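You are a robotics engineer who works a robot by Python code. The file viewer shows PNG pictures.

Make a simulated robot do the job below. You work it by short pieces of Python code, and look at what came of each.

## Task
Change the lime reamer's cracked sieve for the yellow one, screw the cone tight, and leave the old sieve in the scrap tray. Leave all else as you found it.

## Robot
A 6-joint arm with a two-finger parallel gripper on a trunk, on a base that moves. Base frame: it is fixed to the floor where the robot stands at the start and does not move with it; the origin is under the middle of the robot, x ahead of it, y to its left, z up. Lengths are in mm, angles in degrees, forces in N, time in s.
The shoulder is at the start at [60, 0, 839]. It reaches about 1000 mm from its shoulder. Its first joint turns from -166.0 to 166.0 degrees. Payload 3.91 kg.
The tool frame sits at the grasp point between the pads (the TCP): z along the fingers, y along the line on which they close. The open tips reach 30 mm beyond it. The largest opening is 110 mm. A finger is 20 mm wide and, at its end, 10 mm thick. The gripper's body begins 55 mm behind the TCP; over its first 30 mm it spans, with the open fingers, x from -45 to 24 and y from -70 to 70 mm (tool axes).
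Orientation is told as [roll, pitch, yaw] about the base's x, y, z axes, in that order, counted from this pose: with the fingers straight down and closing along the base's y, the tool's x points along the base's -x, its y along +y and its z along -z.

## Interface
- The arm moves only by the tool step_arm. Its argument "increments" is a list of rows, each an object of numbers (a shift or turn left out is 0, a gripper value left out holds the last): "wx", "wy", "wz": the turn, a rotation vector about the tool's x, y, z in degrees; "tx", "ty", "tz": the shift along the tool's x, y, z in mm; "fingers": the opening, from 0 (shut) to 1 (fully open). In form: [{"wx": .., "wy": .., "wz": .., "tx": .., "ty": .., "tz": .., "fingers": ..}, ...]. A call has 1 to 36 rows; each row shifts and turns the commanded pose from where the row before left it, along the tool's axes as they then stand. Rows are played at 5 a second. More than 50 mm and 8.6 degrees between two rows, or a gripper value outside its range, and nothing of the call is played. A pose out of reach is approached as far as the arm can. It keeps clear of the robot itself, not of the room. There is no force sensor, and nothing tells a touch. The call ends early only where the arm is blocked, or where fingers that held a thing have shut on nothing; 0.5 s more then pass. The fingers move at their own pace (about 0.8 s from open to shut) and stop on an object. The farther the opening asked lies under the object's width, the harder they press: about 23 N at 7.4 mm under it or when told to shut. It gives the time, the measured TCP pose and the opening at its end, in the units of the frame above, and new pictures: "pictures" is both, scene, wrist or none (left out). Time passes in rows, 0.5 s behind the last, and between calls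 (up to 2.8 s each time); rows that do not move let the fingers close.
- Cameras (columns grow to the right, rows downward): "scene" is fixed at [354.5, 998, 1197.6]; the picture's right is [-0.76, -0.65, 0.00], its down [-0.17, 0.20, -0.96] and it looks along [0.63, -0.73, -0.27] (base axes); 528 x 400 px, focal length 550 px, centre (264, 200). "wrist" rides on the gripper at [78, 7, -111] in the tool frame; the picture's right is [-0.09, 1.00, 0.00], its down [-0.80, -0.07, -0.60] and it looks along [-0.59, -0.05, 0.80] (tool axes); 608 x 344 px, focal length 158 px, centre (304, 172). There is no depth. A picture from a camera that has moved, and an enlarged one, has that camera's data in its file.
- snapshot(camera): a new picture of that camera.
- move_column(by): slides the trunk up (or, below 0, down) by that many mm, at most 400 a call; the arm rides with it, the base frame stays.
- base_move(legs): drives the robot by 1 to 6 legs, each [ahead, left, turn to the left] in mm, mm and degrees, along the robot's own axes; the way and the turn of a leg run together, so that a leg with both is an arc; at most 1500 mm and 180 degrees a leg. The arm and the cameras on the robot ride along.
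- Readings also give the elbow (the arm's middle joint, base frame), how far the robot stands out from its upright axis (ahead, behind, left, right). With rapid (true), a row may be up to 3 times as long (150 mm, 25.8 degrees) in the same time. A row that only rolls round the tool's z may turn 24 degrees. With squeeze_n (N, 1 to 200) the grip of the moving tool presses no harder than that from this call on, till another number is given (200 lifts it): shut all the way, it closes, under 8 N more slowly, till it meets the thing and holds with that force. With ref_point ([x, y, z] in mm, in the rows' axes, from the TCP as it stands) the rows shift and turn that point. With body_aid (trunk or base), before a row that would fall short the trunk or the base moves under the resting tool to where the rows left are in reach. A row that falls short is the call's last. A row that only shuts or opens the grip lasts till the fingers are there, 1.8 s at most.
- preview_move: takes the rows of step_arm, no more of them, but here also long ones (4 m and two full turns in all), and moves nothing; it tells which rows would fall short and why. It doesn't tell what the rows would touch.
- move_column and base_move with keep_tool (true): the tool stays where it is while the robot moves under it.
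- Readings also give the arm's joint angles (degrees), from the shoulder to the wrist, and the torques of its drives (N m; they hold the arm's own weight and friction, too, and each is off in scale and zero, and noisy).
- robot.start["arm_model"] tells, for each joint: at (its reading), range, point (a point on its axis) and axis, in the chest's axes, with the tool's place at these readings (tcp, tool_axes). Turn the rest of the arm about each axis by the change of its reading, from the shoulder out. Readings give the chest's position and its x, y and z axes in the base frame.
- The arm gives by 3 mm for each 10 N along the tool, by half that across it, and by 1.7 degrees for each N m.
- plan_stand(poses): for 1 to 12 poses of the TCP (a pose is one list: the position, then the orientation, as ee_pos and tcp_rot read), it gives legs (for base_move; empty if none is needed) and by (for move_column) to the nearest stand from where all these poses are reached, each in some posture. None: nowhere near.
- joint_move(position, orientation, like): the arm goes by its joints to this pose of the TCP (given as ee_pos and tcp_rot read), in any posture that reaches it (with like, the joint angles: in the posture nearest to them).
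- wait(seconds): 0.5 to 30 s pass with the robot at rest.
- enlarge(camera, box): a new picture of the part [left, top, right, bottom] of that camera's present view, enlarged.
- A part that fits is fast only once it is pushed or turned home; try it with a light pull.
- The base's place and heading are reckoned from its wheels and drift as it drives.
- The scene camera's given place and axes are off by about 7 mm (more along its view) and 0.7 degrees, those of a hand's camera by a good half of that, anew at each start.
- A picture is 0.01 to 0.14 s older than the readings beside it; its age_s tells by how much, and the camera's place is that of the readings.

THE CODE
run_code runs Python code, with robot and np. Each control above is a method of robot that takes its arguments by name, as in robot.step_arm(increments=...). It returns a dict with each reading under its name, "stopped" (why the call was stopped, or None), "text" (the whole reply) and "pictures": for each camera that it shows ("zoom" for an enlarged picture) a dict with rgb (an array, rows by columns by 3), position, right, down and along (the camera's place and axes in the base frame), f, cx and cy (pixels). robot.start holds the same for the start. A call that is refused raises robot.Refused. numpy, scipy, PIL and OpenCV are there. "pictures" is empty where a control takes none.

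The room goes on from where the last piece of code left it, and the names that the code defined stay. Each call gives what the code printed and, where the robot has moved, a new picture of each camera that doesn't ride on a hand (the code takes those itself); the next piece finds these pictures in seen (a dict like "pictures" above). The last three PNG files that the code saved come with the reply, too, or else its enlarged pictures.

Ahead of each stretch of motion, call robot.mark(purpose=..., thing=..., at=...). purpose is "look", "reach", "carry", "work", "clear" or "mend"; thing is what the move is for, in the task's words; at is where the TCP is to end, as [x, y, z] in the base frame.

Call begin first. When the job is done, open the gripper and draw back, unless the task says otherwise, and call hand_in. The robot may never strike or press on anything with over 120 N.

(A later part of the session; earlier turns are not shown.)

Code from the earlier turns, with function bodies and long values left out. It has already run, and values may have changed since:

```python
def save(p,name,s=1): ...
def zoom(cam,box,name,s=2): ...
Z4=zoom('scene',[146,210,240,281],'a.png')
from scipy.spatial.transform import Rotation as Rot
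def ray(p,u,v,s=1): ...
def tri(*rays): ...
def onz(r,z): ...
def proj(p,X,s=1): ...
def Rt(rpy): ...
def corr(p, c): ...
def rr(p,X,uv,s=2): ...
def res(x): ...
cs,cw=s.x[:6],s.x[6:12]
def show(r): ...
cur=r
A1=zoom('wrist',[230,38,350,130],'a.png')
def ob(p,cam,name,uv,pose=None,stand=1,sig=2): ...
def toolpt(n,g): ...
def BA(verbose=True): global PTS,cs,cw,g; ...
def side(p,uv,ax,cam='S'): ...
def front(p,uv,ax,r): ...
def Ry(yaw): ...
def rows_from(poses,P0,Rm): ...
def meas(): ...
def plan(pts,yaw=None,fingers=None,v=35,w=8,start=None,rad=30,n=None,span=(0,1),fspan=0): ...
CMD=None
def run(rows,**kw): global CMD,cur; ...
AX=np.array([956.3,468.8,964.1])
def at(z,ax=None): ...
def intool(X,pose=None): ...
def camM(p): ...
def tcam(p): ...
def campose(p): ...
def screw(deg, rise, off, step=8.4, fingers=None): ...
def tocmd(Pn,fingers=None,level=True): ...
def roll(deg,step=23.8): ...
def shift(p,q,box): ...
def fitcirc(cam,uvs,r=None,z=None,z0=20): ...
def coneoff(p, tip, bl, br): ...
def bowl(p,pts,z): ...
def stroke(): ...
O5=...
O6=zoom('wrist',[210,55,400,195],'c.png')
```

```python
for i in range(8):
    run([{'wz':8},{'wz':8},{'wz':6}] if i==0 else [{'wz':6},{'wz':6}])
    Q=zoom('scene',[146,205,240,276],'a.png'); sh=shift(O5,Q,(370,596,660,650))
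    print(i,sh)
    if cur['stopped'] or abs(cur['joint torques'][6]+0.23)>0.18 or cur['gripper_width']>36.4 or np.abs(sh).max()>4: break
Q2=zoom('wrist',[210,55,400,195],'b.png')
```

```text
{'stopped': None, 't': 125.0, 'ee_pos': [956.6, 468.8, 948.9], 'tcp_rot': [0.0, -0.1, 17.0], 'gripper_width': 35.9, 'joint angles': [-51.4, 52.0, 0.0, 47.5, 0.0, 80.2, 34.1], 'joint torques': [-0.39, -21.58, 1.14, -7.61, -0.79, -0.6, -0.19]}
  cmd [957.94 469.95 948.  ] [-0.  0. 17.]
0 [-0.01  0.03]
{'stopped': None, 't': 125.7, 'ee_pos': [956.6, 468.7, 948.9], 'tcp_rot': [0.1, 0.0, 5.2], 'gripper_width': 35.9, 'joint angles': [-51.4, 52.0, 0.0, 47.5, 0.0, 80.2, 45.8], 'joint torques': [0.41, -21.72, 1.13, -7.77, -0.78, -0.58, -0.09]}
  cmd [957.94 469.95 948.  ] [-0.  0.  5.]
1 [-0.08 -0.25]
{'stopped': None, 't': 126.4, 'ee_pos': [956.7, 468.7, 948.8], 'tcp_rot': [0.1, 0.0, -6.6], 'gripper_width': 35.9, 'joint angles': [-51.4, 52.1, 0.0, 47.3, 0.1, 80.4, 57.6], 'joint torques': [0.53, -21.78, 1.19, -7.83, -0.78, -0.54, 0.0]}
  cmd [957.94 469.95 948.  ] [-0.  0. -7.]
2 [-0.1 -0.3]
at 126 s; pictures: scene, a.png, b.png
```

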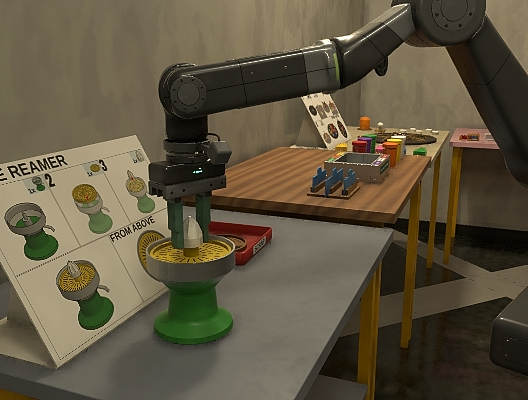

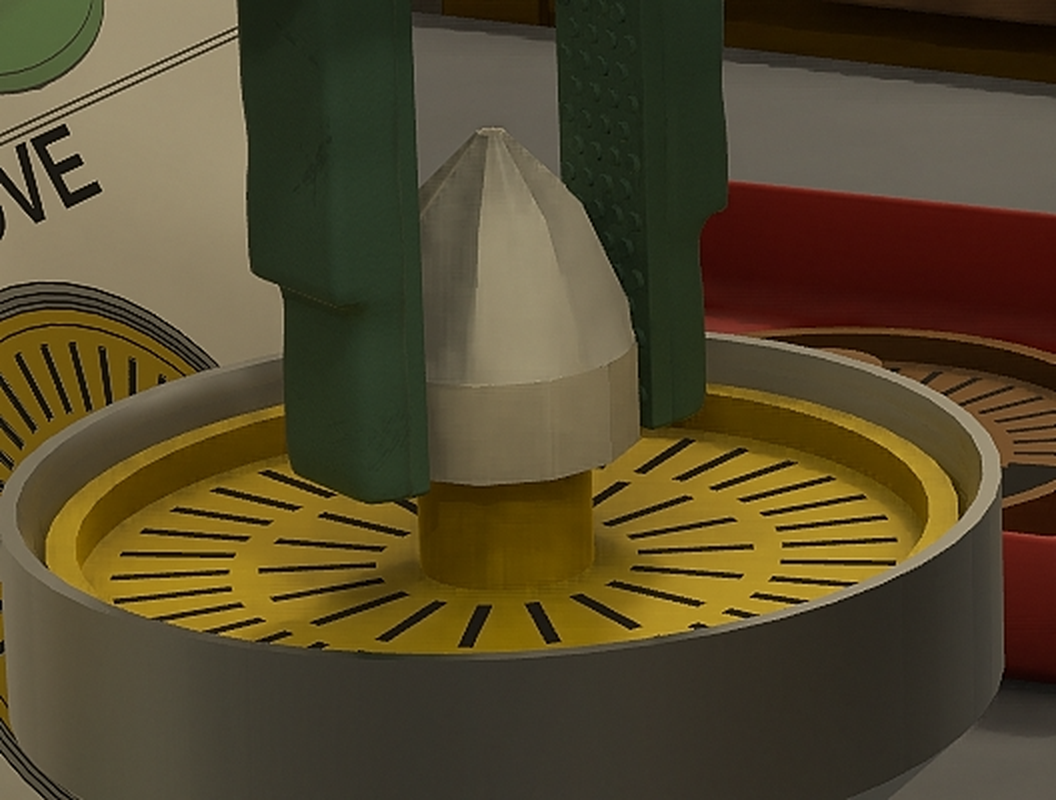

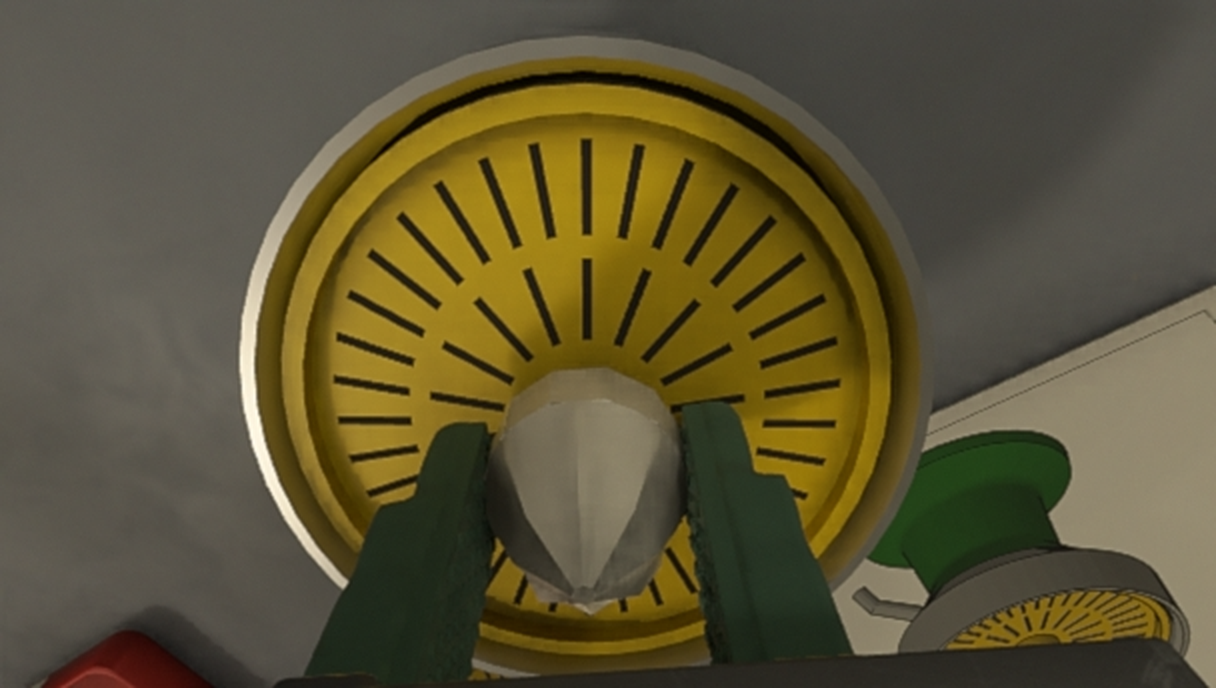

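```python
for i in range(4):
    run([{'wz':5},{'wz':5}])
    Q=zoom('scene',[146,205,240,276],'a.png'); sh=shift(O5,Q,(370,596,660,650))
    print(i,sh)
    if cur['stopped'] or cur['joint torques'][6]+0.23>0.5 or cur['gripper_width']>36.3 or np.abs(sh).max()>4: break
Q3=zoom('wrist',[210,55,400,195],'b.png')
```

```text
{'stopped': None, 't': 127.6, 'ee_pos': [956.7, 469.1, 948.8], 'tcp_rot': [0.0, 0.0, -16.6], 'gripper_width': 35.9, 'joint angles': [-51.4, 52.0, 0.0, 47.4, 0.0, 80.4, 67.8], 'joint torques': [-0.43, -23.11, 1.26, -7.58, -0.53, -0.04, -0.17]}
  cmd [957.94 469.95 948.  ] [ -0.   0. -17.]
0 [-13.18   1.91]
at 128 s; pictures: scene, a.png, b.png
```

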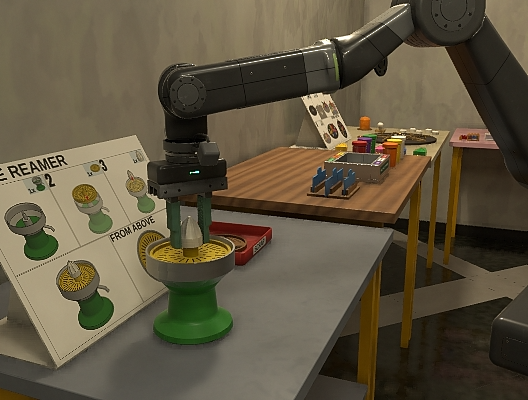

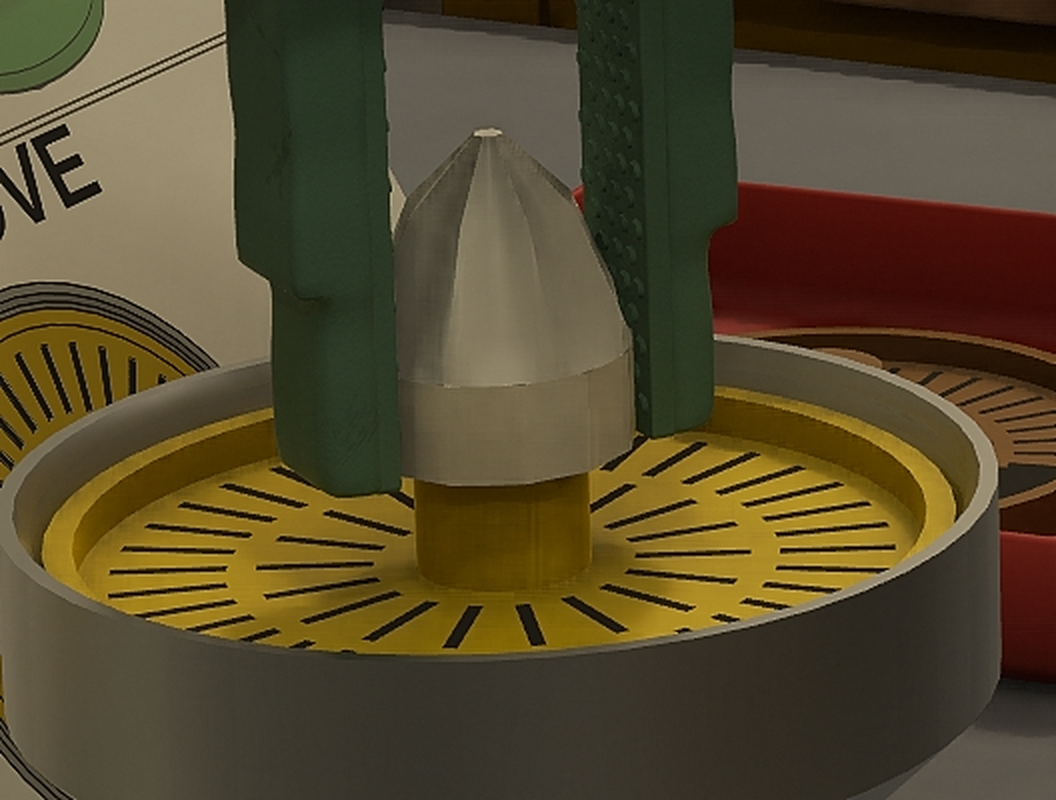

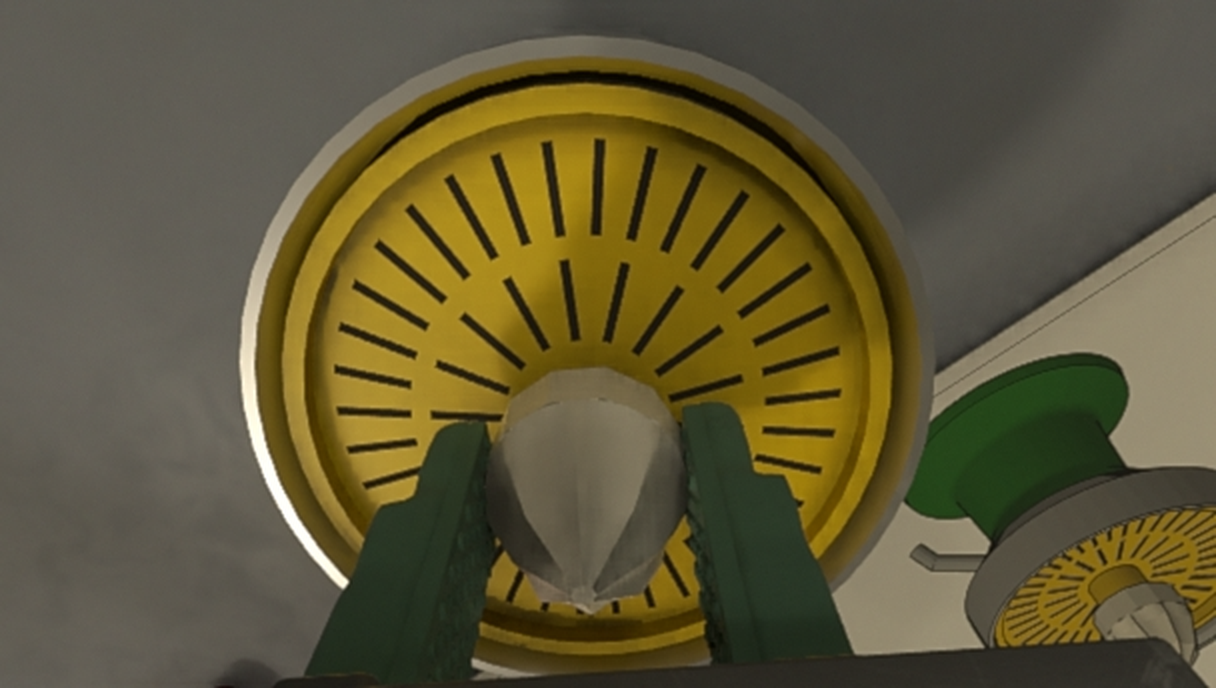

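```python
U1=zoom('scene',[130,200,290,350],'a.png')
U2=robot.snapshot(camera='wrist')['pictures']['wrist']; save(U2,'b.png',2)
print('tip now',side(Q,(487,132),AX),'start',side(Z4,(490,74),AX))
sp,e=tri(ray(corr(A1,cw),345,482,2),ray(corr(O6,cw),243,250,2));print(sp,e,np.degrees(np.arctan2(*(sp-AX)[1::-1])),np.hypot(*(sp-AX)[:2]))
for a in (0,-2.5,-22.5):
    X=AX+Rot.from_euler('z',a,degrees=True).apply(sp-AX);print(a,proj(corr(U1,cs),X,2),proj(corr(U2,cw),X,2))
```

```text
tip now (-0.81, 963.81) start (-0.4, 964.05)
[983.42 385.68 862.35] [np.float64(0.9446187370335136), np.float64(0.9446187370333093)] -71.93330761411639 87.43320366283659
0 [568.28 321.71] [511.61 324.53]
-2.5 [578.79 323.42] [507.63 321.08]
-22.5 [653.56 343.14] [479.74 287.36]
at 128 s; pictures: a.png, b.png
```

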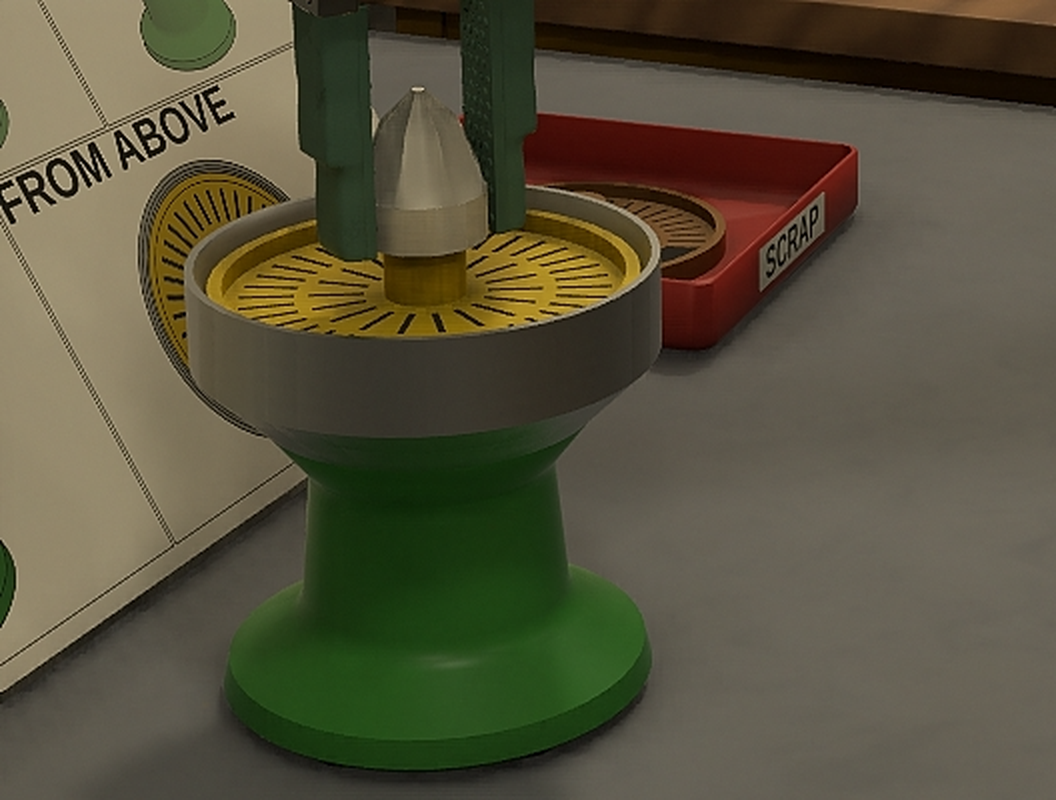

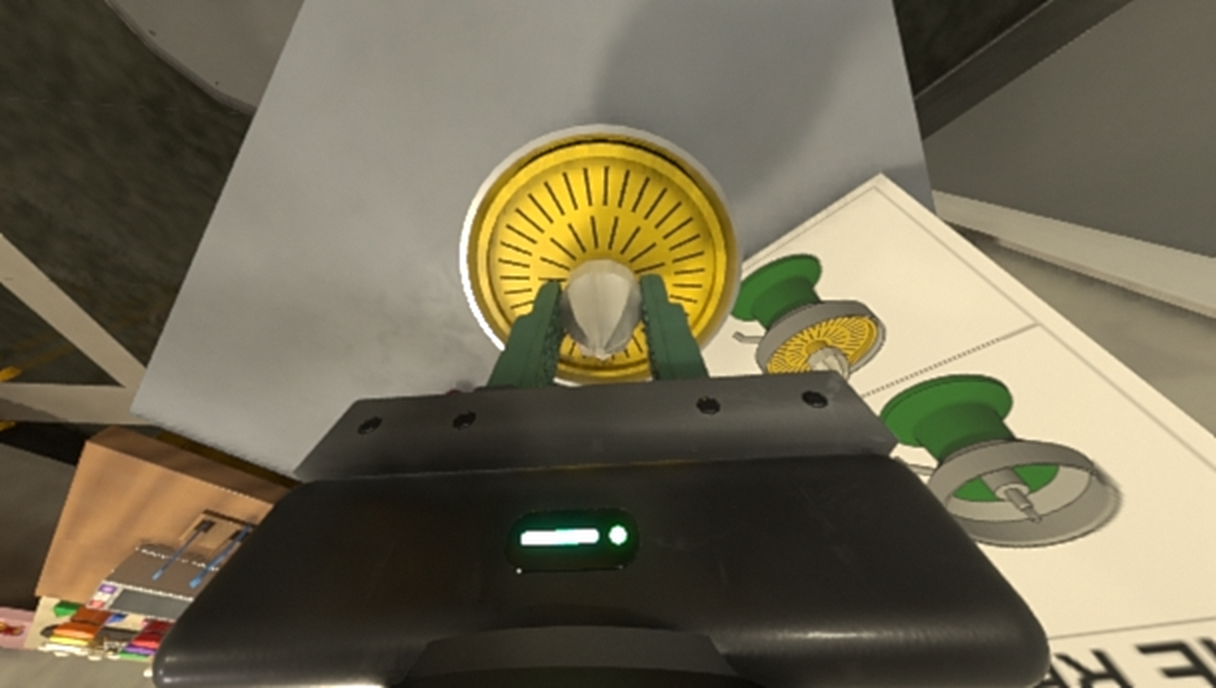

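```python
run([{'tz':2.5},{'tz':2.5},{'wz':2.5},{'wz':2.5}])
Q4=zoom('scene',[146,205,240,276],'a.png'); print(shift(Q,Q4,(370,596,660,650)))
Q5=zoom('wrist',[210,55,400,195],'b.png'); print('sieve against hand',shift(Q3,Q5,(520,130,680,345)),'cone against hand',shift(Q3,Q5,(520,360,660,430)))
```

```text
{'stopped': None, 't': 128.7, 'ee_pos': [956.4, 469.0, 948.7], 'tcp_rot': [0.3, 0.0, -20.5], 'gripper_width': 36.1, 'joint angles': [-51.4, 52.0, 0.0, 47.5, 0.1, 80.0, 71.6], 'joint torques': [0.21, -18.3, 1.1, -4.53, -0.08, -0.07, 0.3]}
  cmd [957.94 469.95 943.  ] [ -0.   0. -22.]
[-0.25 -0.27]
sieve against hand [-14.67   2.2 ] cone against hand [-2.    0.37]
at 129 s; pictures: scene, a.png, b.png
```

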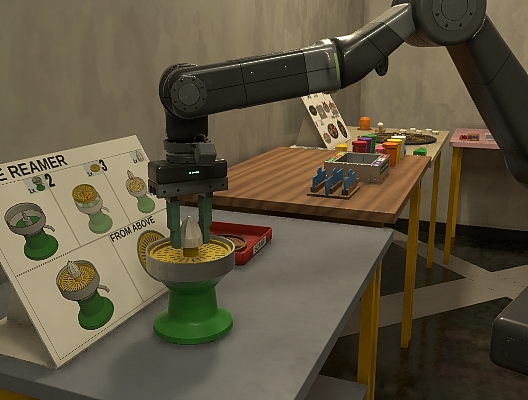

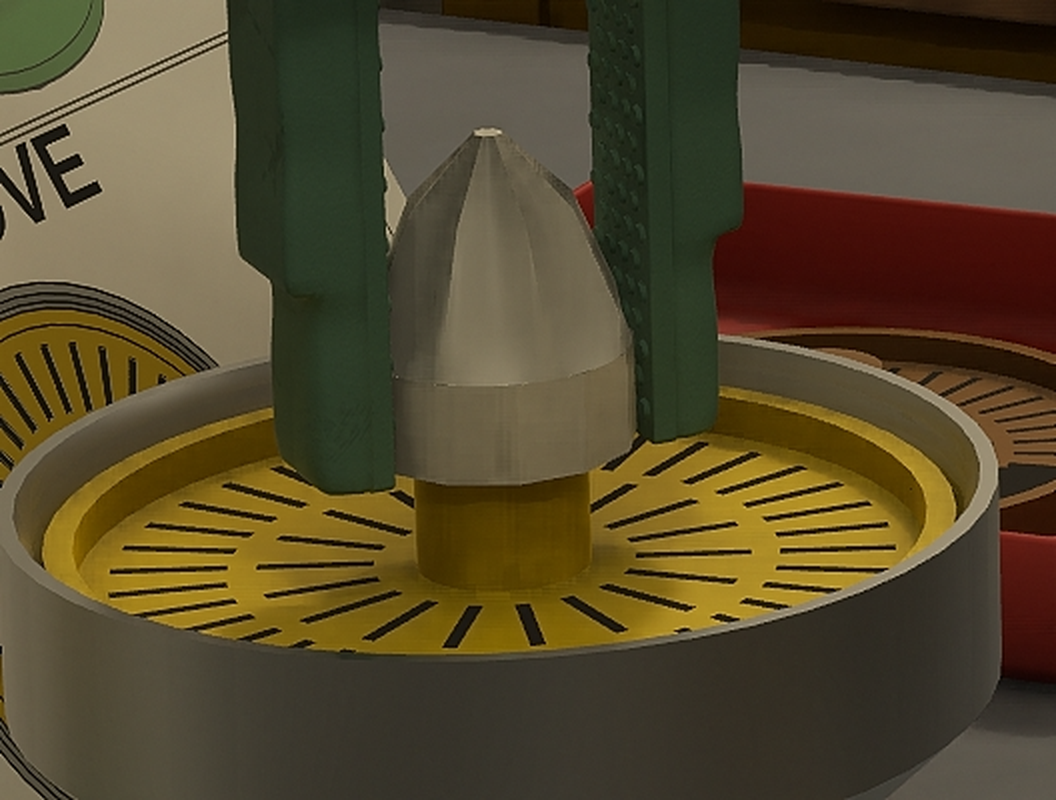

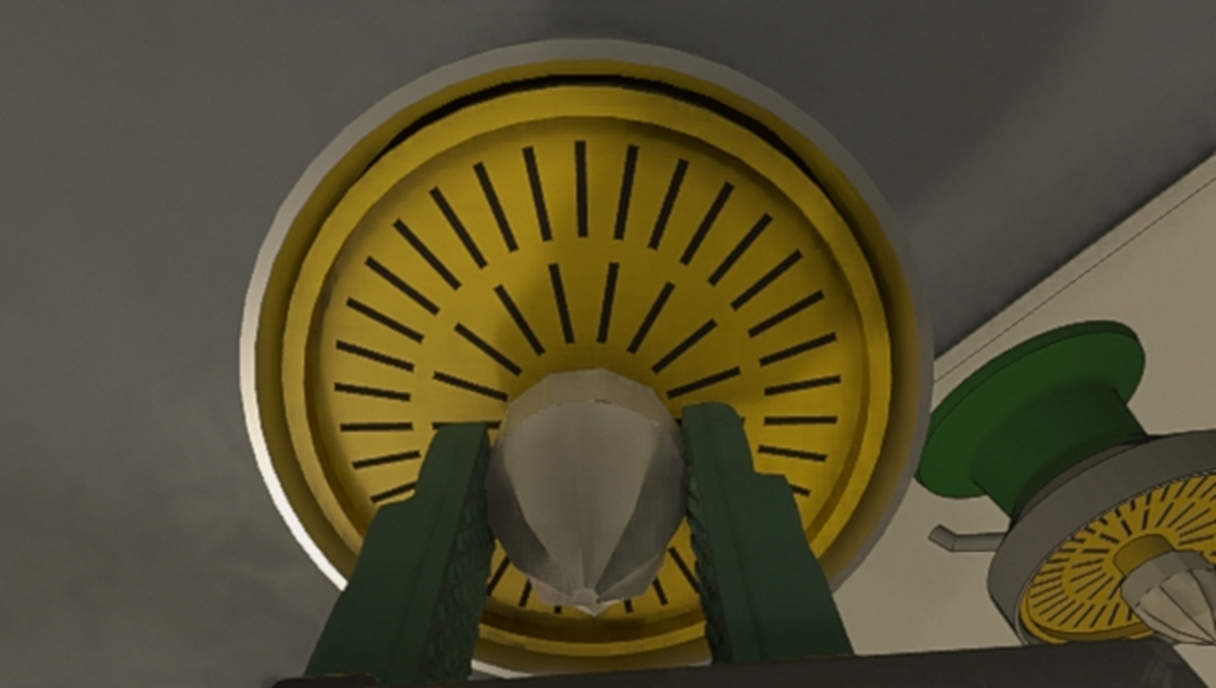

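```python
robot.mark(purpose='clear',thing='cone',at=[900,330,1090])
Pc=CMD[0]
run([{'fingers':58/110}]+plan([at(1050,Pc),[900,330,1090]],start=CMD,v=34,rad=35,fingers=110,fspan=0.4))
V1=zoom('scene',[146,205,240,276],'a.png')
V2=robot.snapshot(camera='wrist')['pictures']['wrist']; save(V2,'b.png',2)
print('cone',shift(Q4,V1,(440,110,540,500)),'sieve',shift(Q4,V1,(370,596,660,650)))
```

```text
{'stopped': None, 't': 132.5, 'ee_pos': [897.3, 329.3, 1092.4], 'tcp_rot': [0.0, 0.2, -22.2], 'gripper_width': 109.9, 'joint angles': [-46.6, 28.4, 0.0, 63.8, 0.2, 87.7, 68.3], 'joint torques': [0.48, -13.76, 1.23, -7.12, -0.74, -0.17, -0.27]}
  cmd [ 900.  330. 1090.] [ -0.   0. -22.]
cone [-1.47  0.79] sieve [-0.    0.09]
at 132 s; pictures: scene, a.png, b.png
```

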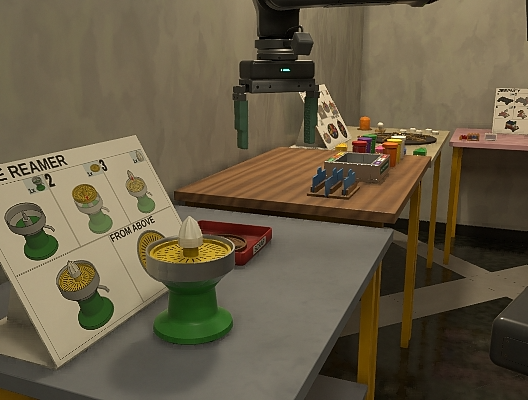

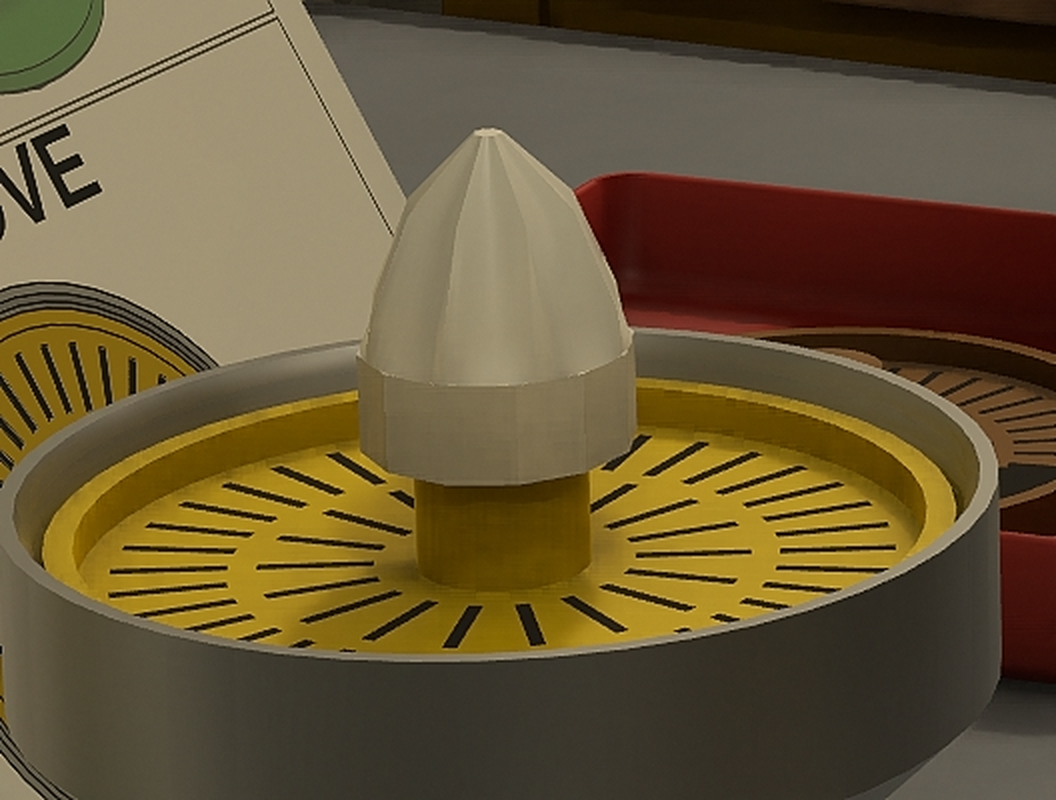

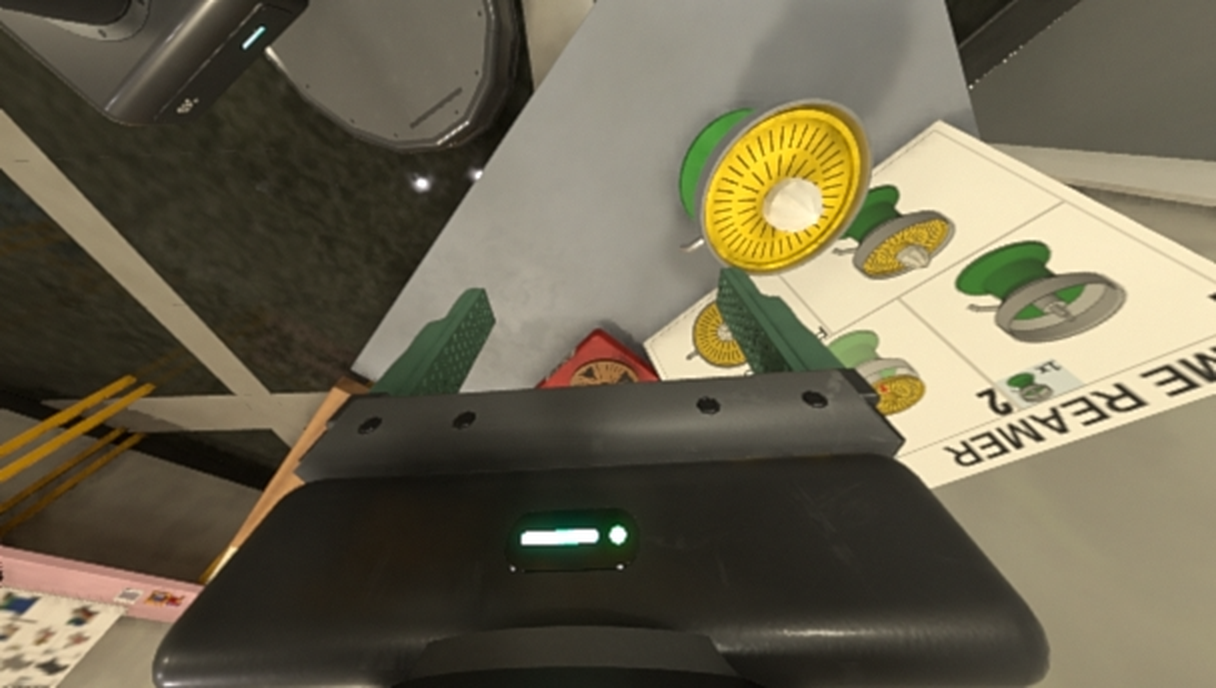

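Request:
hand_in()

```text
Handed in.
```

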